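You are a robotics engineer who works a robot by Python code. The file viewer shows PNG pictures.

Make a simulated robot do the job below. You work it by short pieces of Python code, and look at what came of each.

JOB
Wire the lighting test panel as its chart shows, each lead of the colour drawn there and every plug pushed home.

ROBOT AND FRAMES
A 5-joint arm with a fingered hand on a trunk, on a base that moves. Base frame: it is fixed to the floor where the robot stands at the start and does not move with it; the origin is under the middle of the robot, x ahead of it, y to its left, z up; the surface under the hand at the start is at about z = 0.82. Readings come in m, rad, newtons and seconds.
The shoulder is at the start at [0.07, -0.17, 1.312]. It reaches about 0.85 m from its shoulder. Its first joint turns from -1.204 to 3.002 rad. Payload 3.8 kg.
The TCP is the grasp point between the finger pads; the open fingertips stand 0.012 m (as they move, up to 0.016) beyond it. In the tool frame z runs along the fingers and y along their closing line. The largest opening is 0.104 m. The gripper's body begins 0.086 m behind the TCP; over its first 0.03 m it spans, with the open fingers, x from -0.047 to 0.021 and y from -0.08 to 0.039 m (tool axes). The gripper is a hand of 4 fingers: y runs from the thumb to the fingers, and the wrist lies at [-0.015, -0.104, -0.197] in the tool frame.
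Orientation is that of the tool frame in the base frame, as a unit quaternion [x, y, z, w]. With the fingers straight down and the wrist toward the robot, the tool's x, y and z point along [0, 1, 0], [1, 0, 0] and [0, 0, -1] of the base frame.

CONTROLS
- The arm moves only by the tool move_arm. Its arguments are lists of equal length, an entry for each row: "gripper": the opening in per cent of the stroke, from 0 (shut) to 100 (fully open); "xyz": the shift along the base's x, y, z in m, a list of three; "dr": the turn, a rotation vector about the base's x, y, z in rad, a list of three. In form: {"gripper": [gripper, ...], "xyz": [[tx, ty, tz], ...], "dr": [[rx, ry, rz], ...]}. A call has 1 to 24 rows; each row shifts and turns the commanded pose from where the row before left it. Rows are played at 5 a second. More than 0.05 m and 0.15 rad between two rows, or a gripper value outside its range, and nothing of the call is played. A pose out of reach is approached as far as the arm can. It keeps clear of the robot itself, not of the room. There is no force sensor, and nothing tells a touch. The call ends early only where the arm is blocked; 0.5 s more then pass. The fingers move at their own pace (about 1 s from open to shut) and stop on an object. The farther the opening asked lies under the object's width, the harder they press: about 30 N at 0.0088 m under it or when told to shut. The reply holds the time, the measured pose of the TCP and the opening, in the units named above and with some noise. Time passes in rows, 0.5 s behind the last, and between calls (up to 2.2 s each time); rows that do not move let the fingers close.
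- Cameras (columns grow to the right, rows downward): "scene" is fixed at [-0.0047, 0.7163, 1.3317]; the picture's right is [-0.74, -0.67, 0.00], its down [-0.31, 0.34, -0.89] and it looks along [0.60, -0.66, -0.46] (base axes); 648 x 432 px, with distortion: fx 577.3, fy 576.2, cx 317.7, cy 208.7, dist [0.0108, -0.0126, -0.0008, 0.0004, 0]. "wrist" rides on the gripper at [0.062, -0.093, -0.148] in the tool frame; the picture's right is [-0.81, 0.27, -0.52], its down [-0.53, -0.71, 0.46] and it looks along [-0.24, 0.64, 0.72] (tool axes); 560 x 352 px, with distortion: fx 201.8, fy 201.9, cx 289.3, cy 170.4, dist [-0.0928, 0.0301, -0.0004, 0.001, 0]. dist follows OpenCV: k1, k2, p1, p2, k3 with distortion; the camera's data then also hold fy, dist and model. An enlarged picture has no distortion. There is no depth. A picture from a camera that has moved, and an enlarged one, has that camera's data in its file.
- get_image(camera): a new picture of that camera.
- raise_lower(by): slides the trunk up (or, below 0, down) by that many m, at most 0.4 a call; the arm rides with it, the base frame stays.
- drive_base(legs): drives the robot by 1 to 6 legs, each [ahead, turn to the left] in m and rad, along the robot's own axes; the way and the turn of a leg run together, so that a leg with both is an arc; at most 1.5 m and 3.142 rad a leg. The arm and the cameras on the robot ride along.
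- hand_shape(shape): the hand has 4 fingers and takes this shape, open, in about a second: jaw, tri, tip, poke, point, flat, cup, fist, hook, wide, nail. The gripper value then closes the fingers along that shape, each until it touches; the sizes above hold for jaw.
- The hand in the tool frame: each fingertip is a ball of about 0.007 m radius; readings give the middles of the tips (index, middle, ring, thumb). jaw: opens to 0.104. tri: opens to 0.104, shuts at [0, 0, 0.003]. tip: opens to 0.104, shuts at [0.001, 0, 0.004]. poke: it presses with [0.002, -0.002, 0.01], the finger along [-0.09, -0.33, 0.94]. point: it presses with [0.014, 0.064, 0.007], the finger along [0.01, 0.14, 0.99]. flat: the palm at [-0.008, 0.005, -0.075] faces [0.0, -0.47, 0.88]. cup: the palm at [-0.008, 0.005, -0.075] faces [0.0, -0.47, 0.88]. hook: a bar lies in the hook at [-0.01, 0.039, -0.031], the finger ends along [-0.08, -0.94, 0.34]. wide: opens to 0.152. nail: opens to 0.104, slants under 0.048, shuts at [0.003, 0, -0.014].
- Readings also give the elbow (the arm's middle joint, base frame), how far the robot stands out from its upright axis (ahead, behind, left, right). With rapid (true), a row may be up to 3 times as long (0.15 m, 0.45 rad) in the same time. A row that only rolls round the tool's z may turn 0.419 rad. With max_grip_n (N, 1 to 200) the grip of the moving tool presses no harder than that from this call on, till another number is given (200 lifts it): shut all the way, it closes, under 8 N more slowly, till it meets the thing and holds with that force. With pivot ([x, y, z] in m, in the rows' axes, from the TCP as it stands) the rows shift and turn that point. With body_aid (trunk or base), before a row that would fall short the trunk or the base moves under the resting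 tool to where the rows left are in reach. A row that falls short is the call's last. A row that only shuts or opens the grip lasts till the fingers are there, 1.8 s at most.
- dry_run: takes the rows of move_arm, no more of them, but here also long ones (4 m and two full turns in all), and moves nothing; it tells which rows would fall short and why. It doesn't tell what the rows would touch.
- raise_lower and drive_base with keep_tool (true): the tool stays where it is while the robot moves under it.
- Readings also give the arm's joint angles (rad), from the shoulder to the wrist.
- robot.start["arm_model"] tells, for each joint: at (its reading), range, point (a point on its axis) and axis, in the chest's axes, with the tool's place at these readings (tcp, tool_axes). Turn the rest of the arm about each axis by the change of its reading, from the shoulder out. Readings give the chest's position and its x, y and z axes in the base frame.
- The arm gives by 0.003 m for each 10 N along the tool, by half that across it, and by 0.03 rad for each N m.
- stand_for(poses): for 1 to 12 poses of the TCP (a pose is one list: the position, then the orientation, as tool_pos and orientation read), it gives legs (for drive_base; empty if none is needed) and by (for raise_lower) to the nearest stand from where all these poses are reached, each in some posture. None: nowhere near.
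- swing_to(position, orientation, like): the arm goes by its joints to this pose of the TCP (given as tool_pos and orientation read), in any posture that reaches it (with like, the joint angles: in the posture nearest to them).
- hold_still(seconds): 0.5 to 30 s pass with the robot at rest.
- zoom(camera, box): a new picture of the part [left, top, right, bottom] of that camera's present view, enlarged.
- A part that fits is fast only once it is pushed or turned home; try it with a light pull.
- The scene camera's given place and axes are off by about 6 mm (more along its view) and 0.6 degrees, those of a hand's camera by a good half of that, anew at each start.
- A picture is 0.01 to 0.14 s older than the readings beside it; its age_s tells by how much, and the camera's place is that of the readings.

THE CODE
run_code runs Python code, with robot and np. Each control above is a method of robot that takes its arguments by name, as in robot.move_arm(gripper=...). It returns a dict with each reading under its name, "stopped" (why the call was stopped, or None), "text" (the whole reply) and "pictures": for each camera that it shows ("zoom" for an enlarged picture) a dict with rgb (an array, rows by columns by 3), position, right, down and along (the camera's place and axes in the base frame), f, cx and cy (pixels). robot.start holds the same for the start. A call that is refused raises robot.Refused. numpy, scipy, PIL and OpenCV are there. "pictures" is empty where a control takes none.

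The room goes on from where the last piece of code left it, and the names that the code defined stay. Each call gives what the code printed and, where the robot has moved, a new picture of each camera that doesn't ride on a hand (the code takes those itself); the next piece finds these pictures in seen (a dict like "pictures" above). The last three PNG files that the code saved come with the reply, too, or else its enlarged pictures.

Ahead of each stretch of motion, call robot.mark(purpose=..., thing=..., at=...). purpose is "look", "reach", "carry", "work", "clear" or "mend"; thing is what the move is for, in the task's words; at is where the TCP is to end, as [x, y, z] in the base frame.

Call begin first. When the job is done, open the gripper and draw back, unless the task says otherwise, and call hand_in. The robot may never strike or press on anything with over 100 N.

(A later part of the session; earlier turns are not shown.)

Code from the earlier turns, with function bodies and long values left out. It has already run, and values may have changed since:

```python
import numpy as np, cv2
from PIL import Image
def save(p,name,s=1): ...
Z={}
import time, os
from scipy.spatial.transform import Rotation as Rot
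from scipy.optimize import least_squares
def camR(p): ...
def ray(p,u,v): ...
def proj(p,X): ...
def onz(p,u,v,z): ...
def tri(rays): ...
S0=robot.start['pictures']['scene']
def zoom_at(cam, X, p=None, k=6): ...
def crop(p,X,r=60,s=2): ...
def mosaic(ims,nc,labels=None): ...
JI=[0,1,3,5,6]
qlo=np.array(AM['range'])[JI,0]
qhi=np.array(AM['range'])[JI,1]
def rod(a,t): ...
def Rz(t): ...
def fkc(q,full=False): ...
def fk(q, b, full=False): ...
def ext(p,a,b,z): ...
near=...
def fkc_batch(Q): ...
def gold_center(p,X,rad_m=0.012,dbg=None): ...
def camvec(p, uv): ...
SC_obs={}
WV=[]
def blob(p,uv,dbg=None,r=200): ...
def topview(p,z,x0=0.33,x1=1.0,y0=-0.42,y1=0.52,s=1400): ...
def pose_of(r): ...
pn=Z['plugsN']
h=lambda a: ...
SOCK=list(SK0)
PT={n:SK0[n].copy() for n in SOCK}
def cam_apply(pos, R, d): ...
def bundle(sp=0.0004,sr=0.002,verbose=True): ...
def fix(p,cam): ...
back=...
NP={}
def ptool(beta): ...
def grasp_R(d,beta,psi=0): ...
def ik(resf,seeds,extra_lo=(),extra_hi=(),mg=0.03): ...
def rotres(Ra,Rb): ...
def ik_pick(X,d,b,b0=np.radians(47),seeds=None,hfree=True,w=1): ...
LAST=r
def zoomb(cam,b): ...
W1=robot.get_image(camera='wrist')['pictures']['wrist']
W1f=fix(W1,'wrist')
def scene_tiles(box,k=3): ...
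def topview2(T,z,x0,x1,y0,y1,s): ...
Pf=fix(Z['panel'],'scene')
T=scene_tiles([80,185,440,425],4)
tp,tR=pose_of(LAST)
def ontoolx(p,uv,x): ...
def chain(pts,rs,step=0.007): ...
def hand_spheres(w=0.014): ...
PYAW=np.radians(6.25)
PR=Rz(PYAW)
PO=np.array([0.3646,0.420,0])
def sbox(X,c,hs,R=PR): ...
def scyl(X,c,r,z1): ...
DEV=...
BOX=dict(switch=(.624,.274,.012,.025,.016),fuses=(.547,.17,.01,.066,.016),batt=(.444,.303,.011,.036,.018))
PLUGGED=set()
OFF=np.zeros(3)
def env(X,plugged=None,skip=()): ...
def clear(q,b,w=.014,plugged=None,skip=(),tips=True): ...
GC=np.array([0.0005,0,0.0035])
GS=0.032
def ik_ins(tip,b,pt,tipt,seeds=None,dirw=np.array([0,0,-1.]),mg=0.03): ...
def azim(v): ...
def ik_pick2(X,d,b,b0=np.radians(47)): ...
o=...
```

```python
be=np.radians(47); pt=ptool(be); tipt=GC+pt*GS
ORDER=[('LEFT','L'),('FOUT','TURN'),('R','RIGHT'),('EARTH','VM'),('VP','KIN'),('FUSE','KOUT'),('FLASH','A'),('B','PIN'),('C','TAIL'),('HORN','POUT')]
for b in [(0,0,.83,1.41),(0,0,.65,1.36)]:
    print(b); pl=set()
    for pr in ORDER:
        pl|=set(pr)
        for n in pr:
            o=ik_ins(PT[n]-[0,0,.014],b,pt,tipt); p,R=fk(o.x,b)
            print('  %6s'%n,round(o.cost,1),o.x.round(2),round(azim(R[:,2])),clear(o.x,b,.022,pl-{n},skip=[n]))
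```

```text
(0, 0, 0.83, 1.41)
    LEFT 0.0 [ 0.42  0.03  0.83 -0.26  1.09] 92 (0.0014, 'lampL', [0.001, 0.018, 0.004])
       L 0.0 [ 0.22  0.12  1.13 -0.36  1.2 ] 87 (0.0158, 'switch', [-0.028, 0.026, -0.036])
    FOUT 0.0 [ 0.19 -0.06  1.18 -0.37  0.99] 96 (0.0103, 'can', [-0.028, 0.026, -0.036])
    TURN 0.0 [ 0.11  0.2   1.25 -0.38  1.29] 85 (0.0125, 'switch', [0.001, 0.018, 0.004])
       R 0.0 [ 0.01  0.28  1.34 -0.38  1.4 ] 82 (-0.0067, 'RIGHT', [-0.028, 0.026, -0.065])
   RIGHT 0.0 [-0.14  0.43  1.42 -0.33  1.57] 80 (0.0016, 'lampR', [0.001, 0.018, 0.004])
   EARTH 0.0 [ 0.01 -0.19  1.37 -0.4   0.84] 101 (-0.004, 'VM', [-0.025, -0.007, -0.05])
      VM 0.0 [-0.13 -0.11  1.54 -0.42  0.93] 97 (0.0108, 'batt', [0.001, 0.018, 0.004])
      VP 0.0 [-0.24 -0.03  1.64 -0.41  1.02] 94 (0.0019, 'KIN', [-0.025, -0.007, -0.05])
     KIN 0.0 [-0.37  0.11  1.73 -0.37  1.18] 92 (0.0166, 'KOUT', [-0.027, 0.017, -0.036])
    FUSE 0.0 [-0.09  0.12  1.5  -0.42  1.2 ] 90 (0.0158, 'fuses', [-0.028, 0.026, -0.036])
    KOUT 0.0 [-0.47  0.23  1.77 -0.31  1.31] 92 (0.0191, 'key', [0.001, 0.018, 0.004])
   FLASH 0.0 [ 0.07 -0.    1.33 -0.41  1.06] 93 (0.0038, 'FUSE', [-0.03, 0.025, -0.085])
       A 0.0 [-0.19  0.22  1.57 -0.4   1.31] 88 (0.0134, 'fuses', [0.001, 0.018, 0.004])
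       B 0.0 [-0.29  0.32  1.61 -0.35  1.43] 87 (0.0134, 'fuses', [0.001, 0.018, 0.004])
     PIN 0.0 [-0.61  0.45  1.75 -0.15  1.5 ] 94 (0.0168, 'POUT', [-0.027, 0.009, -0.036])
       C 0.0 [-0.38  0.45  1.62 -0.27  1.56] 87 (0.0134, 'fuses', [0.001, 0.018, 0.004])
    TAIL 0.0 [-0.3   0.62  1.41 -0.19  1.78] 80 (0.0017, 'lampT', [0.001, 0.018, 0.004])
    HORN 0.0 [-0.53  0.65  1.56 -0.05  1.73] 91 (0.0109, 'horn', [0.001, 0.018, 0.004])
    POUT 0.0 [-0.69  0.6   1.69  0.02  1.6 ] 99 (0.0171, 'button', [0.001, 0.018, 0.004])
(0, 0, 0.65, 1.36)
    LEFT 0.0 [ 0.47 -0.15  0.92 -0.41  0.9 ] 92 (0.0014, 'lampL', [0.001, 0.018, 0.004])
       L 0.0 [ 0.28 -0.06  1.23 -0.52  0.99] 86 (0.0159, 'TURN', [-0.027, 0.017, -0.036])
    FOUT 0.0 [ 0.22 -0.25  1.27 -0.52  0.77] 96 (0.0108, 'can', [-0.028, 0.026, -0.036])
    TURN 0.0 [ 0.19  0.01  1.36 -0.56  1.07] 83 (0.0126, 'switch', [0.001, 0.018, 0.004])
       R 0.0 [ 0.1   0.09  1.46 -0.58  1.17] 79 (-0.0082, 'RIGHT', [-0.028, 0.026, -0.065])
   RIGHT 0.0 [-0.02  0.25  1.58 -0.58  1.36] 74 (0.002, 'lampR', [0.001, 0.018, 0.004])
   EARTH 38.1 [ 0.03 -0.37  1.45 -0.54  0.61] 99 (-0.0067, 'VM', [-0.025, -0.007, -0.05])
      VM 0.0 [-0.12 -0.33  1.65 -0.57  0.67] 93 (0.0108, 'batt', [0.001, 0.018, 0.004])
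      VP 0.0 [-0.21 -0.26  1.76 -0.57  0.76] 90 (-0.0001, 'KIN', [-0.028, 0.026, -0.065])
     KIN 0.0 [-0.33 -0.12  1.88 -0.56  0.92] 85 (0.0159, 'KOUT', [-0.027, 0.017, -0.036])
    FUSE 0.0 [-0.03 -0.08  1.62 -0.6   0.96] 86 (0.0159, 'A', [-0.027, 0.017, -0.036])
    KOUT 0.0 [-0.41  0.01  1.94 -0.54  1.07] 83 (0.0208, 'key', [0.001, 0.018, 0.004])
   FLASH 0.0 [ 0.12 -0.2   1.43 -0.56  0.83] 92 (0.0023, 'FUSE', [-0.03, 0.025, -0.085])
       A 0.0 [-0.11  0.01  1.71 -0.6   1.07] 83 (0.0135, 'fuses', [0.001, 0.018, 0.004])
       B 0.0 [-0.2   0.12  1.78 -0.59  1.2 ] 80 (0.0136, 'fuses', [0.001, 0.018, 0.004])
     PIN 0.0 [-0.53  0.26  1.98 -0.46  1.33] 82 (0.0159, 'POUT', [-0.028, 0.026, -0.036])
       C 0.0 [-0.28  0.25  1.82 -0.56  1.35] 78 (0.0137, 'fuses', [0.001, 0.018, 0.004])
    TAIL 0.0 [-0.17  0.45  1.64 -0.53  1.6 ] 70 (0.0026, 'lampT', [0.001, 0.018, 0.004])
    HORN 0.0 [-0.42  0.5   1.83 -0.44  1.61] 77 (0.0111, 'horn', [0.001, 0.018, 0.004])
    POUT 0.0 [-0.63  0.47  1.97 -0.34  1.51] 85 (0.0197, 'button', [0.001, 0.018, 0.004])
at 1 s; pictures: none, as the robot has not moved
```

```python
def state(r=None):
    r=r or LAST
    q=np.array(r['joint angles'])[JI]; c=np.array(r['chest position']); ax=np.array(r['chest axes'])
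    return q,np.array([c[0],c[1],np.arctan2(ax[0][1],ax[0][0]),c[2]])
def brief(r):
    q,b=state(r); p,R=pose_of(r); pm,Rm=fk(q,b)
    print('t',r['time_s'],'stop',r['stopped'],'p',p,'w',r['width'],'q',q,'b',b,'model err',((p-pm)*1000).round(1),(rotres(R,Rm)*1000).round(1))
CHP={}
def chart_pts():
    s=fix(S0,'scene'); Rs=camR(s); n=PR@np.array([.866,0,-.5])
    for k in SC_obs:
        if k[0]=='c' and k!='cA':
            if k in PT: CHP[k]=PT[k]
            else: d=Rs.T@SC_obs[k]; CHP[k]=s['position']+d*((PT['cH']-s['position'])@n)/(d@n)
def occluded(w,X,r=None,wd=None):
    p,R=pose_of(r or LAST); S,_=hand_spheres(wd if wd is not None else (r or LAST)['width']); S=S[:-1]; C=S[:,:3]@R.T+p
    o=w['position']; d=X-o; Ln=np.linalg.norm(d); d=d/Ln; t=np.clip((C-o)@d,0,Ln)
    return (np.linalg.norm(C-o-t[:,None]*d,axis=1)-S[:,3]).min()<0.004
def wrist_view(skip=(),charts=True,show=True):
    raw=robot.get_image(camera='wrist')['pictures']['wrist']; w=fix(raw,'wrist'); ob={}; dbg=[]; lab=[]; chart_pts()
    for n,X in list({k:PT[k] for k in SOCK}.items())+(list(CHP.items()) if charts else []):
        if n in skip or n in PLUGGED: continue
        c=camR(w)@(X-w['position'])
        if c[2]<0.05 or np.hypot(c[0],c[1])/c[2]>1.5: continue
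        u,v=proj(w,X)
        if not(20<u<540 and 16<v<336) or occluded(w,X): continue
        if n in SOCK and (w['position'][2]-X[2])/np.linalg.norm(c)<0.35: continue
        zr=zoom_at('wrist',X,w,k=6 if c[2]>.2 else 4); zp=fix(zr,'wrist'); k0=len(dbg)
        try:
            if n in SOCK: g=gold_center(zp,X,dbg=dbg); g=None if g is None else g[0]
            else: g=blob(zp,proj(zp,X),dbg)
        except Exception as e: g=None
        if g is not None:
            e=np.linalg.norm(g-proj(zp,X))/zp['f']*c[2]**2/np.linalg.norm(c)
            if e<0.008: ob[n]=camvec(zp,g); lab.append('%s %.1f'%(n,e*1000)); continue
        del dbg[k0:]
    if len(ob)>=3: WV.append(dict(pos=raw['position'],R=camR(raw),obs=ob))
    if show and dbg: Image.fromarray(mosaic([cv2.resize(d,(130,130),interpolation=cv2.INTER_AREA) for d in dbg],9,lab)).save('cal.png')
    print(lab); return w
robot.mark(purpose='reach',thing='plug of the first green lead',at=[0.506,-0.123,0.826])
LAST=robot.raise_lower(by=0.10); brief(LAST)
w=wrist_view(); bundle()
LAST=robot.drive_base(legs=[[0,0.83]]); print(LAST['text']); brief(LAST)
w=wrist_view(); bundle(); save(w,'w.png',1.5)
```

```text
t 2.7 stop None p [ 0.4759 -0.1516  1.1321] w 0.1035 q [ 0.314 -0.007  2.3   -1.97  -0.002] b [-0.0006 -0.0002  0.      1.4118] model err [1.1 0.4 1.3] [ 1.8 -3.3  1.8]
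['TURN 0.3', 'R 0.3', 'RIGHT 0.4', 'TAIL 0.4', 'HORN 0.3', 'C 0.3', 'B 0.3', 'A 0.2', 'PIN 0.4', 'POUT 0.5', 'cH 0.4', 'cP 0.4', 'cR 0.5', 'cT 0.4', 'cF 0.6', 'cB 1.1']
scene [ 0.0049 -0.0012  0.0036 -0.0107  0.0004 -0.0075] [0.0039 0.0017 0.0056 0.0012 0.0035 0.002 ]
wrist [ 0.0024 -0.0006 -0.0044 -0.0017 -0.0006  0.0077] [0.0025 0.0014 0.0024 0.0028 0.0028 0.0034]
maxres [0.4 0.4 0.4] cost 6.4094470798063465
z 0.8532284654716241 0.0018880259829361118 A [0.5028 0.2137 0.8532] [0.0024 0.003 ]
time_s: 5.1
tool_pos: [0.4357, 0.242, 1.1316]
orientation: [0.367, 0.93, 0.001, -0.002]
width: 0.1035
shape: tip
fingertips: [[0.0017, 0.0585, 0.0024], [-0.0088, -0.0032, -0.0471], [-0.0247, -0.0075, -0.0552], [-0.0006, -0.0596, 0.0022]]
joint angles: [0.318, -0.007, 0.0, 2.3, 0.0, -1.972, -0.002]
elbow: [0.2614, 0.0343, 1.0965]
trunk travel left (down, up): [-0.864, 0.076]
robot x, y, heading: [-0.0007, -0.0003, 0.811]
stands out: [0.543, 0.272, 0.309, 0.309]
chest position: [-0.0005, 0.0003, 1.4118]
chest axes: [[0.6857, 0.7279, -0.0002], [-0.7279, 0.6857, -0.0001], [0.0001, 0.0002, 1.0]]
t 5.1 stop None p [0.4357 0.242  1.1316] w 0.1035 q [ 0.318 -0.007  2.3   -1.972 -0.002] b [-0.0005  0.0003  0.8152  1.4118] model err [-0.7 -0.8 -0.6] [-0.4 -0.8  0. ]
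['LEFT 2.2', 'L 2.2', 'TURN 2.0', 'TAIL 1.8', 'A 1.9', 'FUSE 2.0', 'FLASH 1.9', 'FOUT 1.8', 'EARTH 1.8', 'VM 1.7', 'VP 1.9', 'KIN 1.8', 'KOUT 1.8']
scene [ 0.0038 -0.0016  0.002  -0.0114  0.001  -0.0074] [0.0031 0.0012 0.0026 0.0009 0.0028 0.0016]
wrist [ 0.002  -0.0007 -0.0048 -0.0021 -0.0016  0.0088] [0.0016 0.0011 0.0013 0.0023 0.0024 0.0026]
maxres [0.5 0.5 0.3 0.6] cost 7.660187279450705
z 0.8533519617893471 0.0015013978914415712 A [0.5026 0.2147 0.8534] [0.0022 0.0015]
at 5 s; pictures: scene, cal.png, w.png
```

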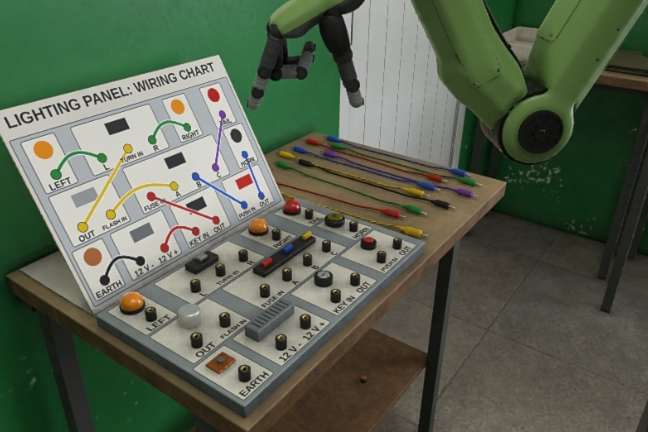

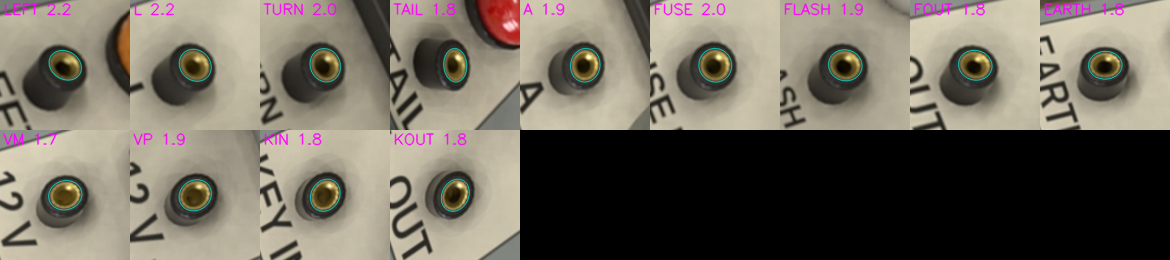

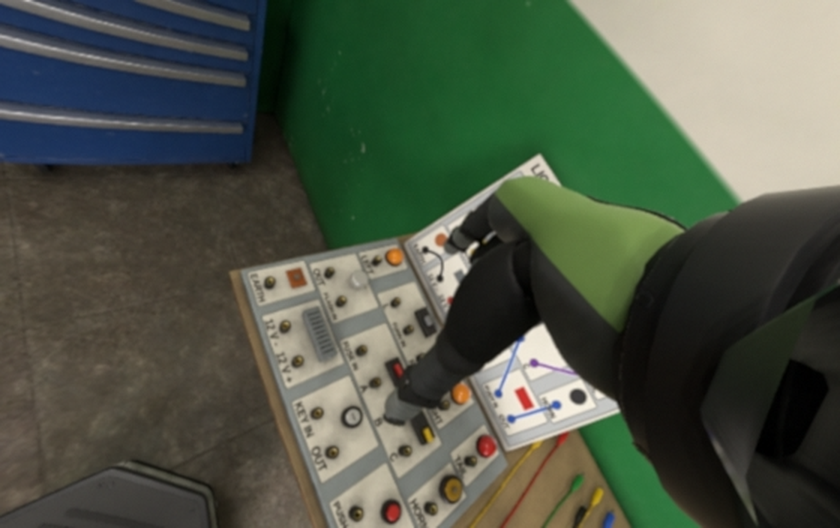

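```python
def snap(cam): return fix(robot.get_image(camera=cam)['pictures'][cam],cam)
SCN=fix(S0,'scene')
def zm(cam,X,k=6,p=None):
    if p is None: p=fix(S0,'scene') if cam=='scene' else snap('wrist')
    return fix(zoom_at(cam,X,p,k),cam)
PROF=np.array([[.0140,.0054],[.0147,.006],[.0395,.006],[.052,.003]])
def rings(tip,d,prof=None,n=48):
    prof=PROF if prof is None else prof
    a=np.cross(d,[0.3,0.5,0.81]); a/=np.linalg.norm(a); b=np.cross(d,a); t=np.linspace(0,2*np.pi,n,endpoint=False); c=np.outer(np.cos(t),a)+np.outer(np.sin(t),b)
    return np.concatenate([tip-d*s+r*c for s,r in prof])
PINP=np.array([[0,.0003],[.0006,.0014],[.002,.002],[.014,.002]])
def draw_plug(p,tip,d,im=None,col=(0,255,255)):
    im=p['rgb'].copy() if im is None else im
    for pr in (PROF,PINP):
        hl=cv2.convexHull((proj(p,rings(tip,d,pr))*16).astype(np.int32)); cv2.polylines(im,[hl],True,col,1,cv2.LINE_AA,4)
    return im
def around(p,im,X,half=0.042,px=420):
    u,v=proj(p,X); c=camR(p)@(X-p['position']); r=half*p['f']/c[2]; s=px/2/r
    return cv2.warpAffine(im,np.array([[s,0,px/2-u*s],[0,s,px/2-v*s]]),(px,px),flags=cv2.INTER_CUBIC)
pnf=fix(pn,'scene'); ZP=np.mean([PT[n][2] for n in PT if n[0] in 'tf']); print(ZP)
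for n in near:
    a=onz(pnf,*h(near[n]),ZP); b=onz(pnf,*h(back[n]),ZP); NP[n]=(a,(a-b)/np.linalg.norm(a-b))
ims=[]
for n in ['y1','g1','k']:
    a,d=NP[n]; z_=zm('scene',a-d*.026); ims.append(around(z_,draw_plug(z_,a,d),a-d*.026,.032,600))
    ims.append(around(z_,z_['rgb'],a-d*.026,.032,600))
Image.fromarray(mosaic([i[130:470] for i in ims],2)).save('m.png')
```

```text
0.8245009714841437
at 5 s; pictures: m.png
```

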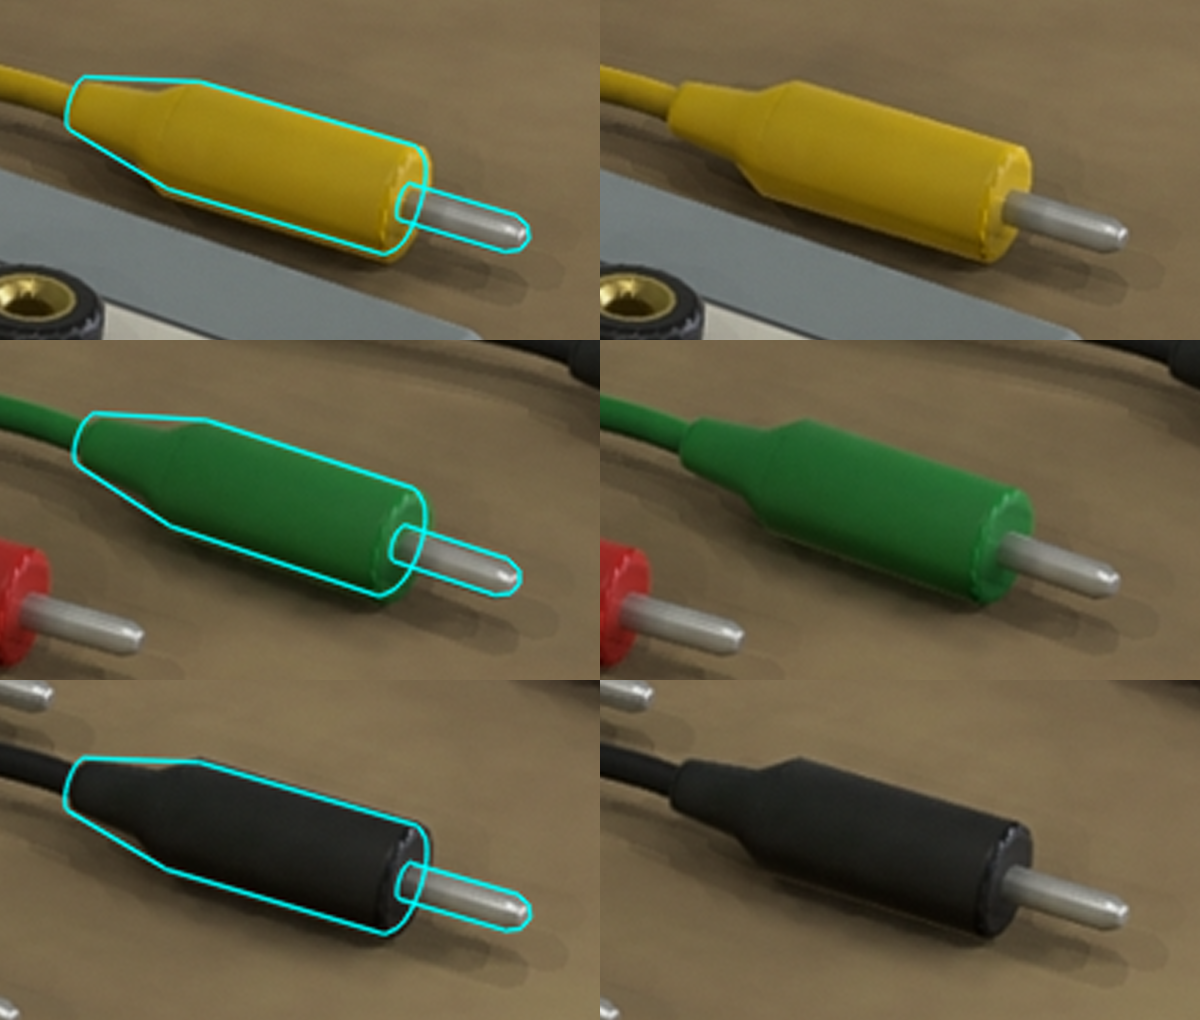

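```python
from scipy.spatial import cKDTree
from scipy.ndimage import map_coordinates, gaussian_filter1d
PROF=np.array([[.0132,.0057],[.0140,.0065],[.0393,.0065],[.0435,.0043],[.052,.003]])
PINP=np.array([[0,.0008],[.002,.002],[.0132,.002]])
def dense(pr,ds=.0005):
    o=[]
    for a,b in zip(pr[:-1],pr[1:]):
        n=max(1,int(np.linalg.norm(b-a)/ds)); o+=[a+(b-a)*t for t in np.linspace(0,1,n,endpoint=False)]
    return np.array(o+[pr[-1]])
def frame(d):
    a=np.cross(d,[0.3,0.5,0.81]); a/=np.linalg.norm(a); return np.stack([a,np.cross(d,a),d],1)
def mverts(pr,n=64):
    t=np.linspace(0,2*np.pi,n,endpoint=False); return np.concatenate([np.stack([r*np.cos(t),r*np.sin(t),np.full(n,-s)],1) for s,r in pr])
def outline(p,tip,F,prs):
    segs=[proj(p,mverts(pr[i:i+2])@F.T+tip) for pr in prs for i in range(len(pr)-1)]
    allp=np.concatenate(segs); lo=allp.min(0)-5; k=min(6,900/np.ptp(allp,axis=0).max()); m=np.zeros(((allp.max(0)-lo+5)*k).astype(int)[::-1],np.uint8)
    for s in segs: cv2.fillConvexPoly(m,cv2.convexHull(np.round((s-lo)*k).astype(np.int32)),1)
    c=max(cv2.findContours(m,0,cv2.CHAIN_APPROX_NONE)[0],key=len)[:,0].astype(float)
    return gaussian_filter1d(c,3,axis=0,mode='wrap')/k+lo
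def draw_plug(p,tip,d,im=None,col=(0,255,255)):
    im=p['rgb'].copy() if im is None else im
    cv2.polylines(im,[(outline(p,tip,frame(d),[PROF,PINP])*16).astype(np.int32)],True,col,1,cv2.LINE_AA,4); return im
def plugness(rgb,col):
    hsv=cv2.cvtColor(cv2.GaussianBlur(rgb,(0,0),.8).astype(np.float32)/255,cv2.COLOR_RGB2HSV); H,S,V=hsv[...,0],hsv[...,1],hsv[...,2]
    sg=lambda x:1/(1+np.exp(-np.clip(x,-30,30)))
    if col=='k': return sg((.22-V)/.02)*sg((.33-S)/.05)
    h0,hw,s0=dict(y=(48,14,.68),r=(2,16,.58),g=(132,32,.42),b=(218,22,.48),p=(277,28,.38))[col]
    return sg((hw-np.abs((H-h0+180)%360-180))/3)*sg((S-s0)/.04)*sg((V-.07)/.02)
MV=mverts(dense(PROF))
def edges(p,tip,F,col,rng_m,cache):
    c=outline(p,tip,F,[PROF]); tg=np.roll(c,-4,0)-np.roll(c,4,0); n=np.stack([tg[:,1],-tg[:,0]],1); n/=np.linalg.norm(n,axis=1)[:,None]+1e-9
    if np.mean(np.sum(n*(c-c.mean(0)),1))<0: n=-n
    i=np.linspace(0,len(c)-1,130).astype(int); c,n=c[i],n[i]
    uvv=proj(p,MV@F.T+tip); _,j=cKDTree(uvv).query(c,k=12); j=j[np.arange(len(j)),np.argmax(np.einsum('ikj,ij->ik',uvv[j],n),1)]; V=MV[j]; c=uvv[j]
    sc=p['f']/((tip-p['position'])@p['along']); R_=rng_m*sc; dl=max(1.5,.00035*sc); t=np.arange(-R_,R_+.01,.25)
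    if 'pl' not in cache: cache['pl']=plugness(p['rgb'],col); lab=cv2.cvtColor(cv2.GaussianBlur(p['rgb'],(0,0),.8).astype(np.float32)/255,cv2.COLOR_RGB2Lab); cache['lab']=lab*([1,.5,.5] if col=='k' else [.4,1,1])
    def samp(im,off): 
        q=c[:,None]+n[:,None]*(t+off)[None,:,None]; return cv2.remap(im.astype(np.float32),q[...,0].astype(np.float32),q[...,1].astype(np.float32),cv2.INTER_LINEAR,borderMode=cv2.BORDER_REPLICATE)
    g=np.linalg.norm(samp(cache['lab'],dl*.5)-samp(cache['lab'],-dl*.5),axis=2); gate=samp(cache['pl'],-dl*1.6)*(1-samp(cache['pl'],dl*1.6))
    s=g*(gate>.4); k=s.argmax(1); H,W=p['rgb'].shape[:2]; e=c+n*t[k][:,None]
    ok=(s.max(1)>2.5)&(k>0)&(k<len(t)-1)&(e[:,0]>2)&(e[:,0]<W-3)&(e[:,1]>2)&(e[:,1]<H-3)
    if p.get('occ') is not None:
        X=V@F.T+tip; o=p['position']; D=X-o; Ln=np.linalg.norm(D,axis=1); D/=Ln[:,None]; C=p['occ'][:,:3]-o; tt=np.minimum(D@C.T,Ln[:,None]-.004)
        ok&=(np.linalg.norm(C[None]-tt[...,None]*D[:,None],axis=2)-p['occ'][:,3]).min(1)>0.0008
    return V[ok],n[ok],e[ok],sc
def fit_plug(views,tip,d,col,prior=None,rngs=(.005,.003,.002,.001,.001),free_shift=False):
    # views: pictures (each may carry 'T': (R,t) mapping the fit frame into the base frame)
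    tip=np.array(tip,float); F=frame(d/np.linalg.norm(d)); caches=[{} for v in views]; tip0=tip.copy(); d0=F[:,2].copy()
    def TT(v,tip,F): 
        if 'T' in v: return v['T'][0]@tip+v['T'][1],v['T'][0]@F
        return tip,F
    for rg in rngs:
        E=[edges(v,*TT(v,tip,F),col,rg,c) for v,c in zip(views,caches)]
        def mk(x): 
            F2=F@Rot.from_rotvec([x[3],x[4],0]).as_matrix(); return tip+x[:3]+(F2[:,2]-F[:,2])*.026,F2
        def f(x):
            t2,F2=mk(x); r=[]
            for v,(V,n,e,sc) in zip(views,E):
                if len(V)>1: a,B=TT(v,t2,F2); r.append(np.sum((proj(v,V@B.T+a)-e)*n,1)/sc/.0002*v.get('wt',1))
            r+=[(t2-tip0)/.01,(F2[:,2]-d0)/.5]
            if prior: r.append(np.repeat(prior(t2,F2[:,2]),16)/2)
            return np.concatenate(r)
        o=least_squares(f,np.zeros(5),loss='cauchy' if rg<.0025 else 'soft_l1',f_scale=max(1,rg/.001),x_scale=[.001]*3+[.03]*2); tip,F=mk(o.x)
    info=[]
    for v,(V,n,e,sc) in zip(views,E):
        a,B=TT(v,tip,F); rr=np.sum((proj(v,V@B.T+a)-e)*n,1)/sc*1000 if len(V)>1 else np.zeros(1); info.append((len(V),round(float(np.median(np.abs(rr))),2),round(float(np.median(rr)),2))); v['_e']=e; v['_pose']=(a,B[:,2])
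    return tip,F[:,2],info
def show_fit(v,half=.04,px=420):
    a,d=v['_pose']; X=a-d*.026; u=proj(v,X); r=half*v['f']/((X-v['position'])@v['along']); s=px/2/r; im=around(v,v['rgb'],X,half,px); f=lambda q:(q-u)*s+px/2
    c=f(outline(v,a,frame(d),[PROF,PINP])); k=np.linspace(0,len(c)-1,110).astype(int)
    for q in c[k]: cv2.circle(im,tuple((q*16).astype(int).tolist()),12,(0,255,255),-1,cv2.LINE_AA,4)
    return im
flat=lambda z:(lambda t,d:np.array([(t[2]-z)/.0001,d[2]/.004]))
ims=[]
for n in NP:
    a,d=NP[n]; v=zm('scene',a-d*.026); a2,d2,info=fit_plug([v],a,d,n[0],flat(ZP)); print(n,a2,((a2-a)*1000).round(1),round(azim(d2)%360,1),info); NP[n]=(a2,d2); ims.append(show_fit(v,.032,300)[60:240])
Image.fromarray(mosaic(ims,4)).save('m.png')
```

```text
y1 [ 0.4294 -0.0557  0.8245] [-0.2  0.6 -0. ] 189.7 [(122, 0.07, -0.01)]
r1 [ 0.4962 -0.0859  0.8245] [-0.2  0.4 -0. ] 190.0 [(120, 0.11, 0.11)]
g1 [ 0.4744 -0.1229  0.8245] [-0.6  1.1 -0. ] 182.9 [(120, 0.13, 0.13)]
k [ 0.4479 -0.1795  0.8245] [ 0.1  0.3 -0. ] 186.6 [(75, 0.06, 0.05)]
y2 [ 0.5123 -0.1887  0.8245] [-0.9  1.5  0. ] 186.4 [(121, 0.09, -0.06)]
b1 [ 0.511  -0.2287  0.8245] [-0.3  0.8 -0. ] 185.9 [(120, 0.09, 0.08)]
p [ 0.4409 -0.2529  0.8245] [-0.1  0.8 -0. ] 185.2 [(122, 0.15, 0.15)]
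r2 [ 0.5211 -0.2732  0.8245] [-0.1  0.9 -0. ] 184.1 [(122, 0.08, 0.04)]
g2 [ 0.4614 -0.3052  0.8245] [-0.3  1.5 -0. ] 185.2 [(121, 0.13, 0.1)]
b2 [ 0.4998 -0.3334  0.8245] [-0.2  0.5 -0. ] 185.5 [(122, 0.15, 0.1)]
at 5 s; pictures: m.png
```

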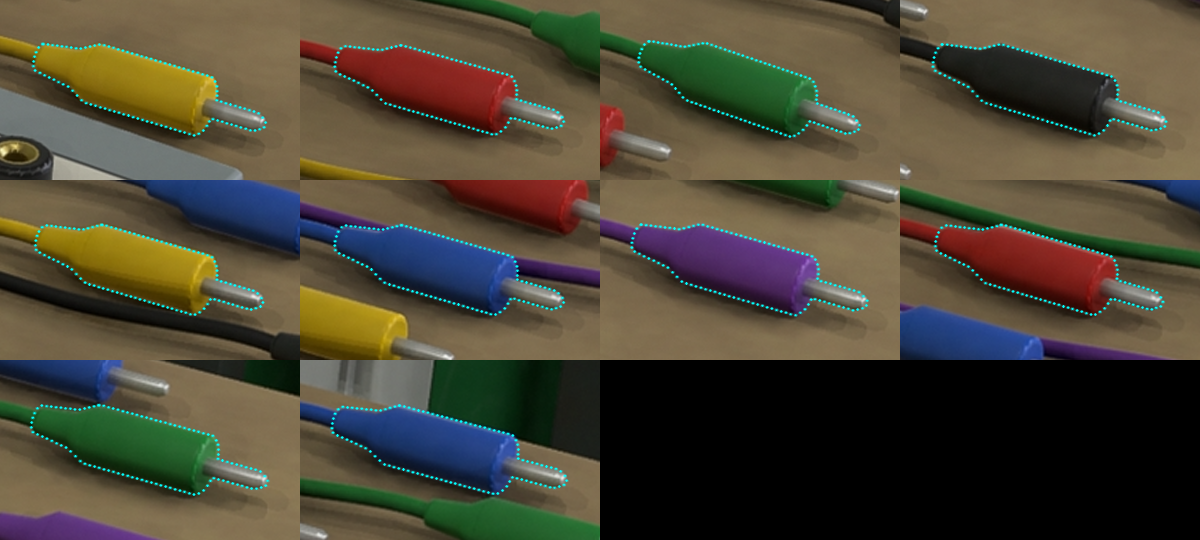

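```python
from scipy.interpolate import CubicSpline, PchipInterpolator
def ik_grasp(X,d,b,b0=np.radians(47),seed=None,mg=.02,wb=.12,wp=.02):
    def f(x):
        p,R=fk(x[:5],b); return np.r_[(p+R@GC-X)*3000,rotres(R,grasp_R(d,x[5],x[6]))*100,(x[5]-b0)/wb,x[6]/wp]
    return ik(f,[np.r_[seed if seed is not None else [.4,.55,.5,-1.8,1.55],b0,0]],[.4,-.4],[1.3,.4],mg=mg)
def ik_near(p_,R_,b,seed,at=np.zeros(3),wr=60,mg=.015):
    def f(x):
        p,R=fk(x,b); return np.r_[(p+R@at-p_)*3000,rotres(R,R_)*wr]
    return ik(f,[seed],mg=mg).x
def timed(Q,b,vp=.04,vr=.13,ease=(2.5,3.5),nmin=1):
    # Q: dense joint path -> joint values at each row
    Q=np.array(Q); p,R,_=fkc_batch(Q); dp=np.linalg.norm(np.diff(p,axis=0),axis=1); dr=np.linalg.norm(Rot.from_matrix(R[1:]@R[:-1].transpose(0,2,1)).as_rotvec(),axis=1)
    vp_=np.interp(np.linspace(0,1,len(dp)),np.linspace(0,1,len(np.atleast_1d(vp))),np.atleast_1d(vp))
    c=np.maximum.reduce([dp/vp_,dr/vr,np.abs(np.diff(Q,axis=0)).max(1)/.2]); s=np.r_[0,np.cumsum(c+1e-9)]; Ls=s[-1]
    for n in range(nmin,400):
        t=np.arange(n)+.5; v=np.minimum(1,np.minimum(t/ease[0] if ease[0] else 9,(n-t)/ease[1] if ease[1] else 9))
        if v.sum()>=Ls: break
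    sk=np.r_[0,np.cumsum(v)]*Ls/v.sum(); return np.stack([np.interp(sk,s,Q[:,j]) for j in range(5)],1)
def spline(W,n=200):
    W=np.array(W); p,R,_=fkc_batch(W); d=np.linalg.norm(np.diff(p,axis=0),axis=1)/.04+np.abs(np.diff(W,axis=0)).max(1)/.2; s=np.r_[0,np.cumsum(d+1e-6)]
    if len(W)==2: return W[0]+np.linspace(0,1,n)[:,None]*(W[1]-W[0])
    return CubicSpline(s,W,bc_type='natural')(np.linspace(0,s[-1],n))
def rows_of(Qr,b,grip):
    Ps=[fk(q,b) for q in Qr]; n=len(Ps)-1
    g=list(np.broadcast_to(grip,n).astype(float)) if np.ndim(grip)==0 or len(grip)==n else list(np.interp(np.linspace(0,1,n),np.linspace(0,1,len(grip)),grip))
    return dict(gripper=[float(x) for x in g],xyz=[(Ps[i+1][0]-Ps[i][0]).tolist() for i in range(n)],dr=[rotres(Ps[i+1][1],Ps[i][1]).tolist() for i in range(n)])
def chunks(rows):
    n=len(rows['xyz']); k=-(-n//24); e=np.linspace(0,n,k+1).astype(int); return [{a:v[i:j] for a,v in rows.items()} for i,j in zip(e[:-1],e[1:])]
LOG=[]
def play(rows,**kw):
    global LAST,GRIP
    for c in chunks(rows):
        LAST=robot.move_arm(**c,**kw); LOG.append(LAST); GRIP=c['gripper'][-1]
        if LAST['stopped']: print('STOPPED',LAST['text']); break
    brief(LAST); return LAST
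def minclear(Qr,b,**kw):
    c=[clear(q,b,**kw) for q in Qr]; i=int(np.argmin([x[0] for x in c])); return i,len(Qr),c[i]
q0,b=state(); a,d=NP['g1']; X=a-d*GS+[0,0,.001]
o=ik_grasp(X,d,b); print(o.cost,o.x[:5],np.degrees(o.x[5:])); qg=o.x[:5]; pg,Rg=fk(qg,b)
qp=ik_near(pg+[0,0,.03],Rg,b,qg); qp2=ik_near(pg+[0,0,.10],Rg,b,qp); print(qp,qp2,np.degrees(rotres(fk(qp,b)[1],Rg)))
for W in ([q0,qp],[q0,qp2,qp]):
    Qr=timed(spline(W),b,.045,.14); print(minclear(Qr,b,w=.03)); print(np.array([fk(q,b)[0] for q in Qr[::2]]))
rows=rows_of(Qr,b,[100,60,24,24,24]); print(robot.dry_run(**chunks(rows)[0])['text'])
```

```text
0.01696341264868857 [ 0.5173  0.4932  0.3285 -1.7616  1.6239] [48.2499 -0.0259]
[ 0.4199  0.5069  0.5879 -1.9767  1.6117] [ 0.7501  0.5963  0.0737 -1.9921  1.4821] [-2.9483  1.8436  1.1279]
(14, 22, (0.0144, 'horn', [0.002, 0.026, -0.003]))
[[ 0.4364  0.2428  1.1322]
 [ 0.4451  0.2408  1.1115]
 [ 0.4657  0.228   1.0612]
 [ 0.4843  0.2047  1.0143]
 [ 0.5003  0.1721  0.972 ]
 [ 0.5131  0.1315  0.9353]
 [ 0.5219  0.0841  0.9049]
 [ 0.5259  0.0314  0.8817]
 [ 0.5244 -0.025   0.8661]
 [ 0.5167 -0.0834  0.8587]
 [ 0.5095 -0.117   0.8582]]
(26, 27, (0.0294, 'table', [0.0, -0.022, 0.003]))
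[[ 0.4364  0.2428  1.1322]
 [ 0.4553  0.2457  1.1129]
 [ 0.4996  0.2393  1.0703]
 [ 0.5377  0.2167  1.0364]
 [ 0.5671  0.1824  1.0113]
 [ 0.586   0.1404  0.9939]
 [ 0.5931  0.0942  0.983 ]
 [ 0.5879  0.047   0.9775]
 [ 0.5711  0.0011  0.9756]
 [ 0.5447 -0.0425  0.9745]
 [ 0.5154 -0.0863  0.9652]
 [ 0.5104 -0.1246  0.9174]
 [ 0.512  -0.1248  0.8713]
 [ 0.5084 -0.1212  0.8583]]
every row is in reach
fingertips at the last pose, as now bent (base frame): [[0.622, 0.038, 0.941], [0.626, 0.072, 1.014], [0.627, 0.061, 1.029], [0.558, 0.103, 1.016]]
at 5 s; pictures: scene
```

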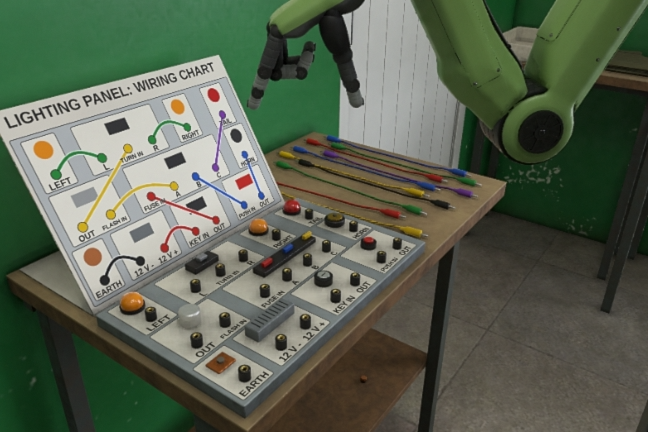

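```python
def ik_pos(p_,qref,b,at=np.zeros(3),ydir=None,wy=3,seed=None,mg=.03,wq=np.ones(5)):
    def f(x):
        p,R=fk(x,b); r=[(p+R@at-p_)*300,(x-qref)*wq]
        if ydir is not None: r.append((R[:,1]-ydir)*wy)
        return np.concatenate(r)
    return ik(f,[qref if seed is None else seed],mg=mg).x
def cart_path(Pw,Qw,b,n=60,at=np.zeros(3),mg=.03):
    # smooth position curve through Pw, joints near the interpolation of Qw (same length; None = interpolate)
    Pw=np.array(Pw); s=np.r_[0,np.cumsum(np.linalg.norm(np.diff(Pw,axis=0),axis=1)**.75)]; s/=s[-1]
    ii=[i for i,q in enumerate(Qw) if q is not None]; Qk=np.array([Qw[i] for i in ii]); t=np.linspace(0,1,n)
    Pc=PchipInterpolator(s,Pw)(t); Qc=PchipInterpolator(s[ii],Qk)(t) if len(ii)>2 else Qk[0]+t[:,None]*(Qk[1]-Qk[0]); out=[]
    for p_,qr in zip(Pc,Qc): out.append(ik_pos(p_,qr,b,at,mg=mg))
    out[0]=Qk[0]; out[-1]=Qk[-1]; return np.array(out)
qp=ik_pos(pg+[0,0,.03],qg,b,ydir=Rg[:,1],wy=8); print(qp,np.degrees(rotres(fk(qp,b)[1],Rg)))
p0=fk(q0,b)[0]
Q=cart_path([p0,[.51,.03,.975],pg+[0,.012,.065],pg+[0,0,.03]],[q0,None,None,qp],b)
Qr=timed(Q,b,.045,.14); print(minclear(Qr,b,w=.03)); print(np.c_[np.array([fk(q,b)[0] for q in Qr]),Qr].round(3))
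rows=rows_of(Qr,b,[100,60,24,24,24]); dr=robot.dry_run(**chunks(rows)[0])['text']; print(dr)
if len(Qr)<=25 and 'every row' in dr and minclear(Qr,b,w=.03)[2][0]>.015:
    play(rows); print(LAST['text']); print('planned',fk(Qr[-1],b)[0],Qr[-1])
```

```text
[ 0.5328  0.5158  0.3628 -1.8875  1.5433] [-0.1429  5.559  -0.2182]
(26, 27, (0.0296, 'table', [0.001, 0.022, 0.004]))
[[ 0.436  0.243  1.132  0.318 -0.007  2.3   -1.972 -0.002]
 [ 0.44   0.237  1.128  0.312  0.01   2.293 -1.976  0.018]
 [ 0.45   0.219  1.112  0.285  0.066  2.276 -1.977  0.08 ]
 [ 0.465  0.188  1.088  0.243  0.152  2.237 -1.977  0.183]
 [ 0.479  0.157  1.064  0.205  0.229  2.187 -1.977  0.283]
 [ 0.491  0.127  1.042  0.168  0.297  2.129 -1.977  0.381]
 [ 0.501  0.096  1.019  0.133  0.356  2.066 -1.977  0.478]
 [ 0.507  0.064  0.998  0.097  0.406  1.999 -1.977  0.573]
 [ 0.51   0.031  0.976  0.058  0.449  1.93  -1.977  0.667]
 [ 0.51  -0.006  0.955  0.012  0.492  1.864 -1.977  0.757]
 [ 0.518 -0.033  0.938  0.026  0.515  1.741 -1.977  0.803]
 [ 0.536 -0.04   0.926  0.122  0.511  1.545 -1.977  0.797]
 [ 0.547 -0.045  0.917  0.219  0.507  1.349 -1.977  0.791]
 [ 0.554 -0.05   0.911  0.315  0.503  1.154 -1.977  0.785]
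 [ 0.555 -0.052  0.909  0.411  0.499  0.958 -1.977  0.779]
 [ 0.551 -0.052  0.911  0.507  0.496  0.762 -1.977  0.773]
 [ 0.541 -0.05   0.916  0.604  0.492  0.566 -1.977  0.766]
 [ 0.528 -0.045  0.926  0.7    0.488  0.371 -1.977  0.76 ]
 [ 0.51  -0.038  0.94   0.796  0.484  0.175 -1.977  0.754]
 [ 0.509 -0.06   0.93   0.75   0.506  0.2   -1.977  0.857]
 [ 0.509 -0.08   0.919  0.698  0.523  0.24  -1.977  0.97 ]
 [ 0.509 -0.096  0.908  0.647  0.533  0.287 -1.977  1.092]
 [ 0.508 -0.107  0.896  0.596  0.534  0.342 -1.977  1.222]
 [ 0.508 -0.114  0.883  0.544  0.528  0.405 -1.977  1.36 ]
 [ 0.508 -0.118  0.873  0.519  0.522  0.426 -1.958  1.462]
 [ 0.508 -0.121  0.862  0.529  0.518  0.378 -1.906  1.523]
 [ 0.508 -0.121  0.858  0.533  0.516  0.363 -1.888  1.543]]
every row is in reach
fingertips at the last pose, as now bent (base frame): [[0.594, -0.082, 0.883], [0.581, -0.039, 0.949], [0.581, -0.047, 0.965], [0.51, -0.018, 0.936]]
at 5 s; pictures: scene
```

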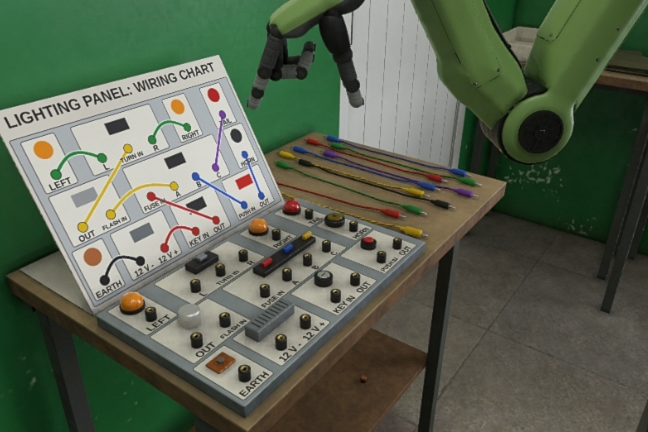

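```python
from scipy.interpolate import BSpline
def fkw(Q,b):
    p,R,pts=fkc_batch(Q); B=Rz(b[2]); c=np.array([b[0],b[1],b[3]]); return p@B.T+c,B@R,pts@B.T+c
SS=np.array([(0,.016,.004,.008),(0,-.016,.003,.008),(.004,.03,-.03,.011),(0,-.028,-.045,.013),(-.01,.036,-.03,.01),(-.027,.026,-.036,.01),(-.026,0,-.036,.01),(-.028,.026,-.08,.014),(.008,.032,-.08,.014),(-.012,-.02,-.1,.035),(-.015,-.061,-.134,.043),(-.015,-.1045,-.197,.047),(.066,-.103,-.16,.024)])
def opt_path(qa,qb,b,H=(.06,.06),slope=(1.5,1.5),margin=.03,extra=None,K=8,n=41,plugged=None,at=np.zeros(3),init=None):
    kn=np.r_[[0]*3,np.linspace(0,1,K-2),[1]*3]; t=np.linspace(0,1,n); Bm=BSpline.design_matrix(t,kn,3).toarray(); gre=np.array([kn[i+1:i+4].mean() for i in range(K)])
    C0=qa+gre[:,None]*(qb-qa)
    if init is not None: C0=np.stack([np.interp(gre,np.linspace(0,1,len(init)),init[:,j]) for j in range(5)],1)
    pe,Re,_=fkw(np.array([qa,qb]),b); pe=pe+Re@at
    def sd(p,R):
        X=(np.einsum('nij,sj->nsi',R,SS[:,:3])+p[:,None]).reshape(-1,3); return np.min(list(env(X,plugged).values()),0).reshape(len(p),-1)-SS[:,3]
    se=sd(*fkw(np.array([qa,qb]),b)[:2])
    def mk(x): return np.r_[[qa],x.reshape(-1,5),[qb]]
    def f(x):
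        Q=Bm@mk(x); p0,R,_=fkw(Q,b); p=p0+R@at; da=np.linalg.norm(p[:,:2]-pe[0,:2],axis=1); db=np.linalg.norm(p[:,:2]-pe[1,:2],axis=1)
        za=pe[0,2]+H[0]*np.tanh(slope[0]*da/max(H[0],1e-4)); zb=pe[1,2]+H[1]*np.tanh(slope[1]*db/max(H[1],1e-4)); zf=np.minimum(za+np.maximum(0,da-.1)*0,np.inf)
        w=np.clip(da/(da+db+1e-9),0,1); zf=np.minimum(np.maximum(za-np.maximum(0,da-.06)*1.0,zb-np.maximum(0,db-.06)*1.0),np.minimum(pe[0,2]+slope[0]*da+(da>.03)*9*(da-.03),pe[1,2]+slope[1]*db+(db>.03)*9*(db-.03)))
        zf=np.minimum(zf,max(min(pe[:,2])+max(H),0))
        need=np.minimum(margin,np.minimum(se[0]+.3*np.linalg.norm(p-pe[0],axis=1)[:,None],se[1]+.3*np.linalg.norm(p-pe[1],axis=1)[:,None]))
        r=[np.diff(Q,axis=0).ravel()*4,np.diff(Q,2,axis=0).ravel()*25,np.diff(p,axis=0).ravel()*22,np.diff(p,2,axis=0).ravel()*110,np.maximum(0,zf-p[:,2])*90,np.maximum(0,need-sd(p0,R)).ravel()*150]
        if extra: r.append(extra(t,Q,p,R))
        return np.concatenate(r)
    lo=np.minimum(qlo+.03,np.minimum(qa,qb)-1e-3); hi=np.maximum(qhi-.03,np.maximum(qa,qb)+1e-3)
    o=least_squares(f,np.clip(C0[1:-1],lo+1e-5,hi-1e-5).ravel(),bounds=(np.tile(lo,K-2),np.tile(hi,K-2)),max_nfev=40,ftol=1e-4)
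    return BSpline(kn,mk(o.x),3)(np.linspace(0,1,240))
def showQ(Qr,b,k=1): print(np.c_[fkw(Qr,b)[0],Qr].round(3)[::-1][::k][::-1])
t0=time.time(); Q=opt_path(q0,qp,b,H=(0,.05),slope=(0,.8),margin=.04); print(time.time()-t0)
Qr=timed(Q,b,.045,.14); mc=minclear(Qr,b,w=.03); print(mc); showQ(Qr,b)
rows=rows_of(Qr,b,[100,60,24,24,24]); dr=robot.dry_run(**chunks(rows)[0])['text']; print(dr)
```

```text
2.1715199947357178
(21, 22, (0.0296, 'table', [0.001, 0.022, 0.004]))
[[ 0.436  0.243  1.132  0.318 -0.007  2.3   -1.972 -0.002]
 [ 0.441  0.239  1.126  0.316  0.008  2.281 -1.973  0.012]
 [ 0.452  0.228  1.108  0.312  0.05   2.221 -1.975  0.055]
 [ 0.472  0.209  1.08   0.308  0.115  2.118 -1.977  0.125]
 [ 0.489  0.188  1.053  0.308  0.172  2.01  -1.977  0.196]
 [ 0.505  0.166  1.028  0.312  0.221  1.899 -1.977  0.267]
 [ 0.519  0.143  1.006  0.32   0.265  1.785 -1.977  0.337]
 [ 0.531  0.12   0.986  0.331  0.303  1.669 -1.977  0.408]
 [ 0.541  0.096  0.968  0.345  0.337  1.552 -1.977  0.48 ]
 [ 0.549  0.073  0.953  0.362  0.368  1.435 -1.977  0.552]
 [ 0.555  0.049  0.94   0.381  0.396  1.318 -1.977  0.625]
 [ 0.559  0.026  0.928  0.402  0.422  1.202 -1.977  0.7  ]
 [ 0.561  0.002  0.919  0.423  0.446  1.089 -1.977  0.778]
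 [ 0.561 -0.02   0.912  0.444  0.469  0.978 -1.977  0.858]
 [ 0.559 -0.042  0.906  0.464  0.49   0.87  -1.976  0.942]
 [ 0.554 -0.061  0.9    0.483  0.506  0.767 -1.973  1.034]
 [ 0.546 -0.079  0.894  0.498  0.518  0.669 -1.968  1.135]
 [ 0.536 -0.094  0.886  0.511  0.523  0.576 -1.958  1.246]
 [ 0.525 -0.106  0.876  0.521  0.523  0.484 -1.938  1.369]
 [ 0.516 -0.115  0.867  0.528  0.52   0.418 -1.915  1.463]
 [ 0.51  -0.12   0.861  0.532  0.517  0.377 -1.895  1.523]
 [ 0.508 -0.121  0.858  0.533  0.516  0.363 -1.888  1.543]]
every row is in reach
fingertips at the last pose, as now bent (base frame): [[0.51, -0.179, 0.856], [0.537, -0.116, 0.896], [0.532, -0.114, 0.914], [0.504, -0.062, 0.857]]
at 5 s; pictures: scene
```

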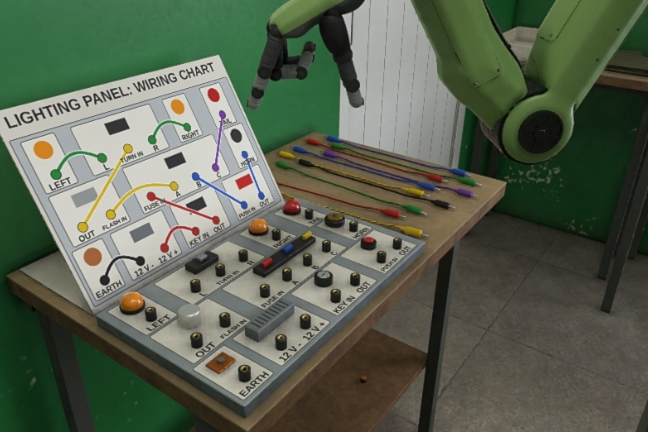

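```python
robot.mark(purpose='reach',thing='plug of the first green lead',at=[float(x) for x in pg])
play(rows); print(LAST['text']); print('planned',fk(Qr[-1],b)[0],Qr[-1])
w=snap('wrist'); save(w,'w.png',1.5)
a,d=NP['g1']; vw=zm('wrist',a-d*.026+[0,0,.015],3,w); vs=zm('scene',a-d*.026+[0,0,.015],6)
def draw_tips(v,im,r=None):
    r=r or LAST; p,R=pose_of(r)
    for i in (0,3):
        X=p+R@np.array(r['fingertips'][i]); u=proj(v,X); cv2.circle(im,tuple((u*16).astype(int).tolist()),int(16*.007*v['f']/((X-v['position'])@v['along'])),(255,0,255),1,cv2.LINE_AA,4)
    return im
Image.fromarray(mosaic([draw_tips(v,draw_plug(v,a,d)) for v in (vw,vs)],2)).save('m.png')
```

```text
t 9.7 stop None p [ 0.508  -0.1209  0.8563] w 0.026 q [ 0.539  0.513  0.349 -1.88   1.545] b [-0.0002 -0.0001  0.815   1.4118] model err [ 0.4 -0.6 -0.8] [ 0.7  0.4 -1. ]
time_s: 9.7
tool_pos: [0.508, -0.1209, 0.8563]
orientation: [0.915, 0.021, -0.403, 0.006]
width: 0.026
shape: tip
fingertips: [[-0.0002, 0.0191, 0.0038], [-0.0088, -0.0032, -0.0471], [-0.0247, -0.0075, -0.0552], [0.0, -0.0199, 0.0036]]
joint angles: [0.539, 0.513, 0.0, 0.349, 0.0, -1.88, 1.545]
elbow: [0.4148, -0.0511, 1.171]
joints allow a turn about the tool's z of: [0.0, 0.0]
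trunk travel left (down, up): [-0.864, 0.076]
robot x, y, heading: [-0.0007, -0.0003, 0.811]
stands out: [0.487, 0.272, 0.309, 0.534]
chest position: [-0.0002, -0.0001, 1.4118]
chest axes: [[0.6859, 0.7277, -0.0001], [-0.7277, 0.6859, 0.0003], [0.0003, -0.0001, 1.0]]
planned [ 0.5084 -0.1212  0.8583] [ 0.5328  0.5158  0.3628 -1.8875  1.5433]
at 10 s; pictures: scene, w.png, m.png
```

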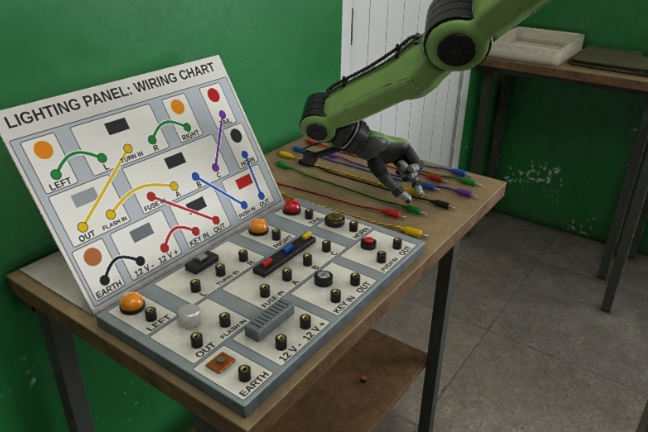

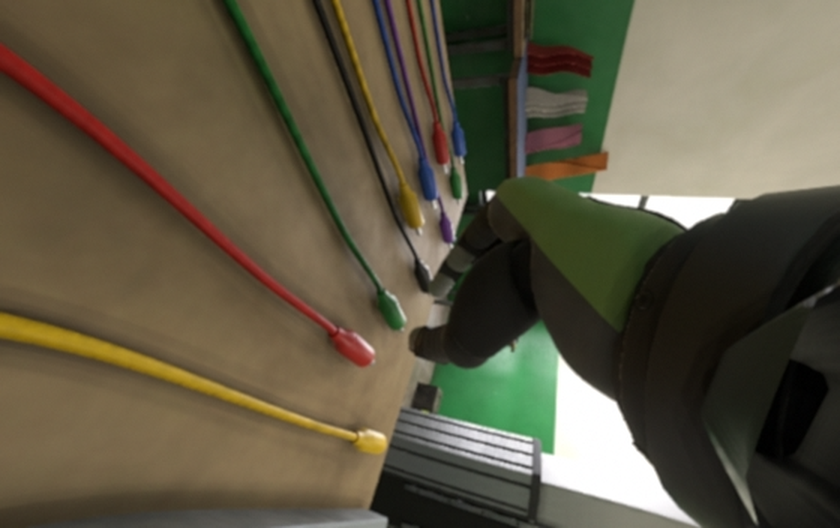

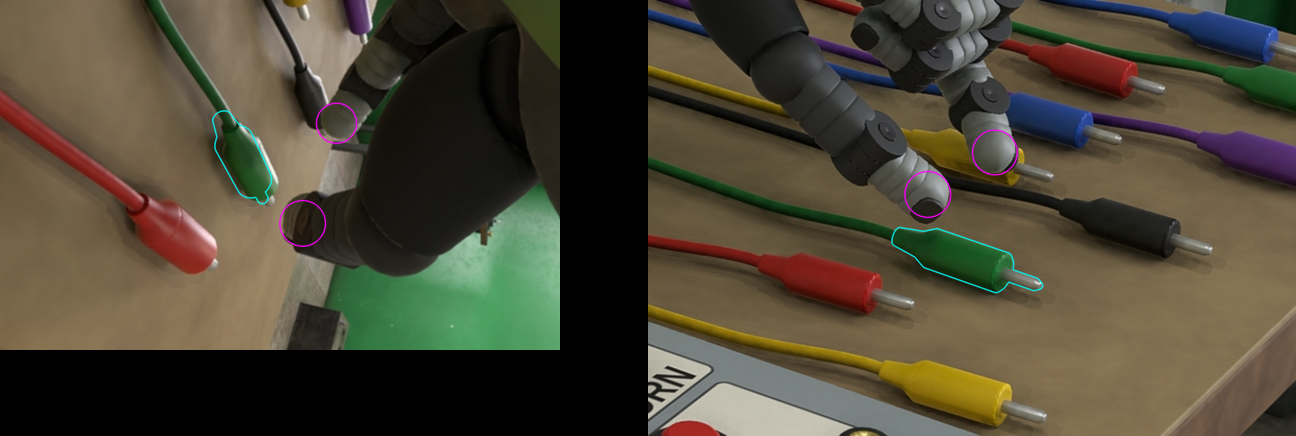

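```python
raw=robot.get_image(camera='wrist')['pictures']['wrist']; w=fix(raw,'wrist'); ob={}; ims=[]
for n in ['y1','r1','g1','y2','b1','p','b2']:
    a,d=NP[n]; v=zm('wrist',a-d*.026,6,w)
    a2,d2,info=fit_plug([v],a,d,n[0],lambda t,dd:np.r_[(dd-d)/.01,((t-a)@d)/.001]); ims.append(show_fit(v,.03,300)); print(n,((a2-a)*1000).round(1),info)
    ob['tm'+n]=camvec(v,proj(v,a2-d2*.028)); SC_obs['tm'+n]=camR(SCN)@((a-d*.028-SCN['position'])/np.linalg.norm(a-d*.028-SCN['position']))
p,R=pose_of(LAST)
for i in (0,3):
    X=p+R@np.array(LAST['fingertips'][i]); ims.append(cv2.resize(around(vs,draw_tips(vs,vs['rgb'].copy()),X,.014,300),(300,300)))
v=zm('wrist',p,5,w)
for i in (0,3):
    X=p+R@np.array(LAST['fingertips'][i]); ims.append(around(v,draw_tips(v,(255*(v['rgb']/255)**.6).astype(np.uint8)),X,.014,300))
Image.fromarray(mosaic(ims,4)).save('m.png')
WV.append(dict(pos=raw['position'],R=camR(raw),obs=ob)); bundle(); print(np.mean([PT[n][2] for n in PT if n[0] in 'tf']),PT['tmg1'],NP['g1'][0]-NP['g1'][1]*.028)
```

```text
y1 [-0.8 -0.8  2.4] [(81, 0.03, 0.02)]
r1 [-3.3 -1.1  1.5] [(88, 0.05, 0.04)]
g1 [-0.5  0.5  3.2] [(58, 0.1, 0.03)]
y2 [-3.6 -0.5 -1.1] [(81, 0.2, 0.08)]
b1 [-6.  -4.9  0.2] [(103, 0.07, 0.02)]
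p [-18.  -17.   -4.1] [(99, 0.15, 0.06)]
b2 [-5.3 -4.5  0.8] [(125, 0.1, 0.01)]
scene [ 0.0058 -0.002   0.0023 -0.0117 -0.0002 -0.0079] [0.0021 0.0012 0.0023 0.0009 0.0022 0.0011]
wrist [ 0.0009 -0.0003 -0.0059 -0.0011 -0.0021  0.0084] [0.0009 0.0009 0.0009 0.002  0.0019 0.002 ]
maxres [0.9 0.5 0.4 0.7 1.2] cost 10.70456459559672
z 0.8546195230281476 0.0007878966448584275 A [0.5008 0.2151 0.8546] [0.001 0.001]
0.8257910918962021 [ 0.5011 -0.1206  0.8257] [ 0.5024 -0.1215  0.8244]
at 10 s; pictures: m.png
```

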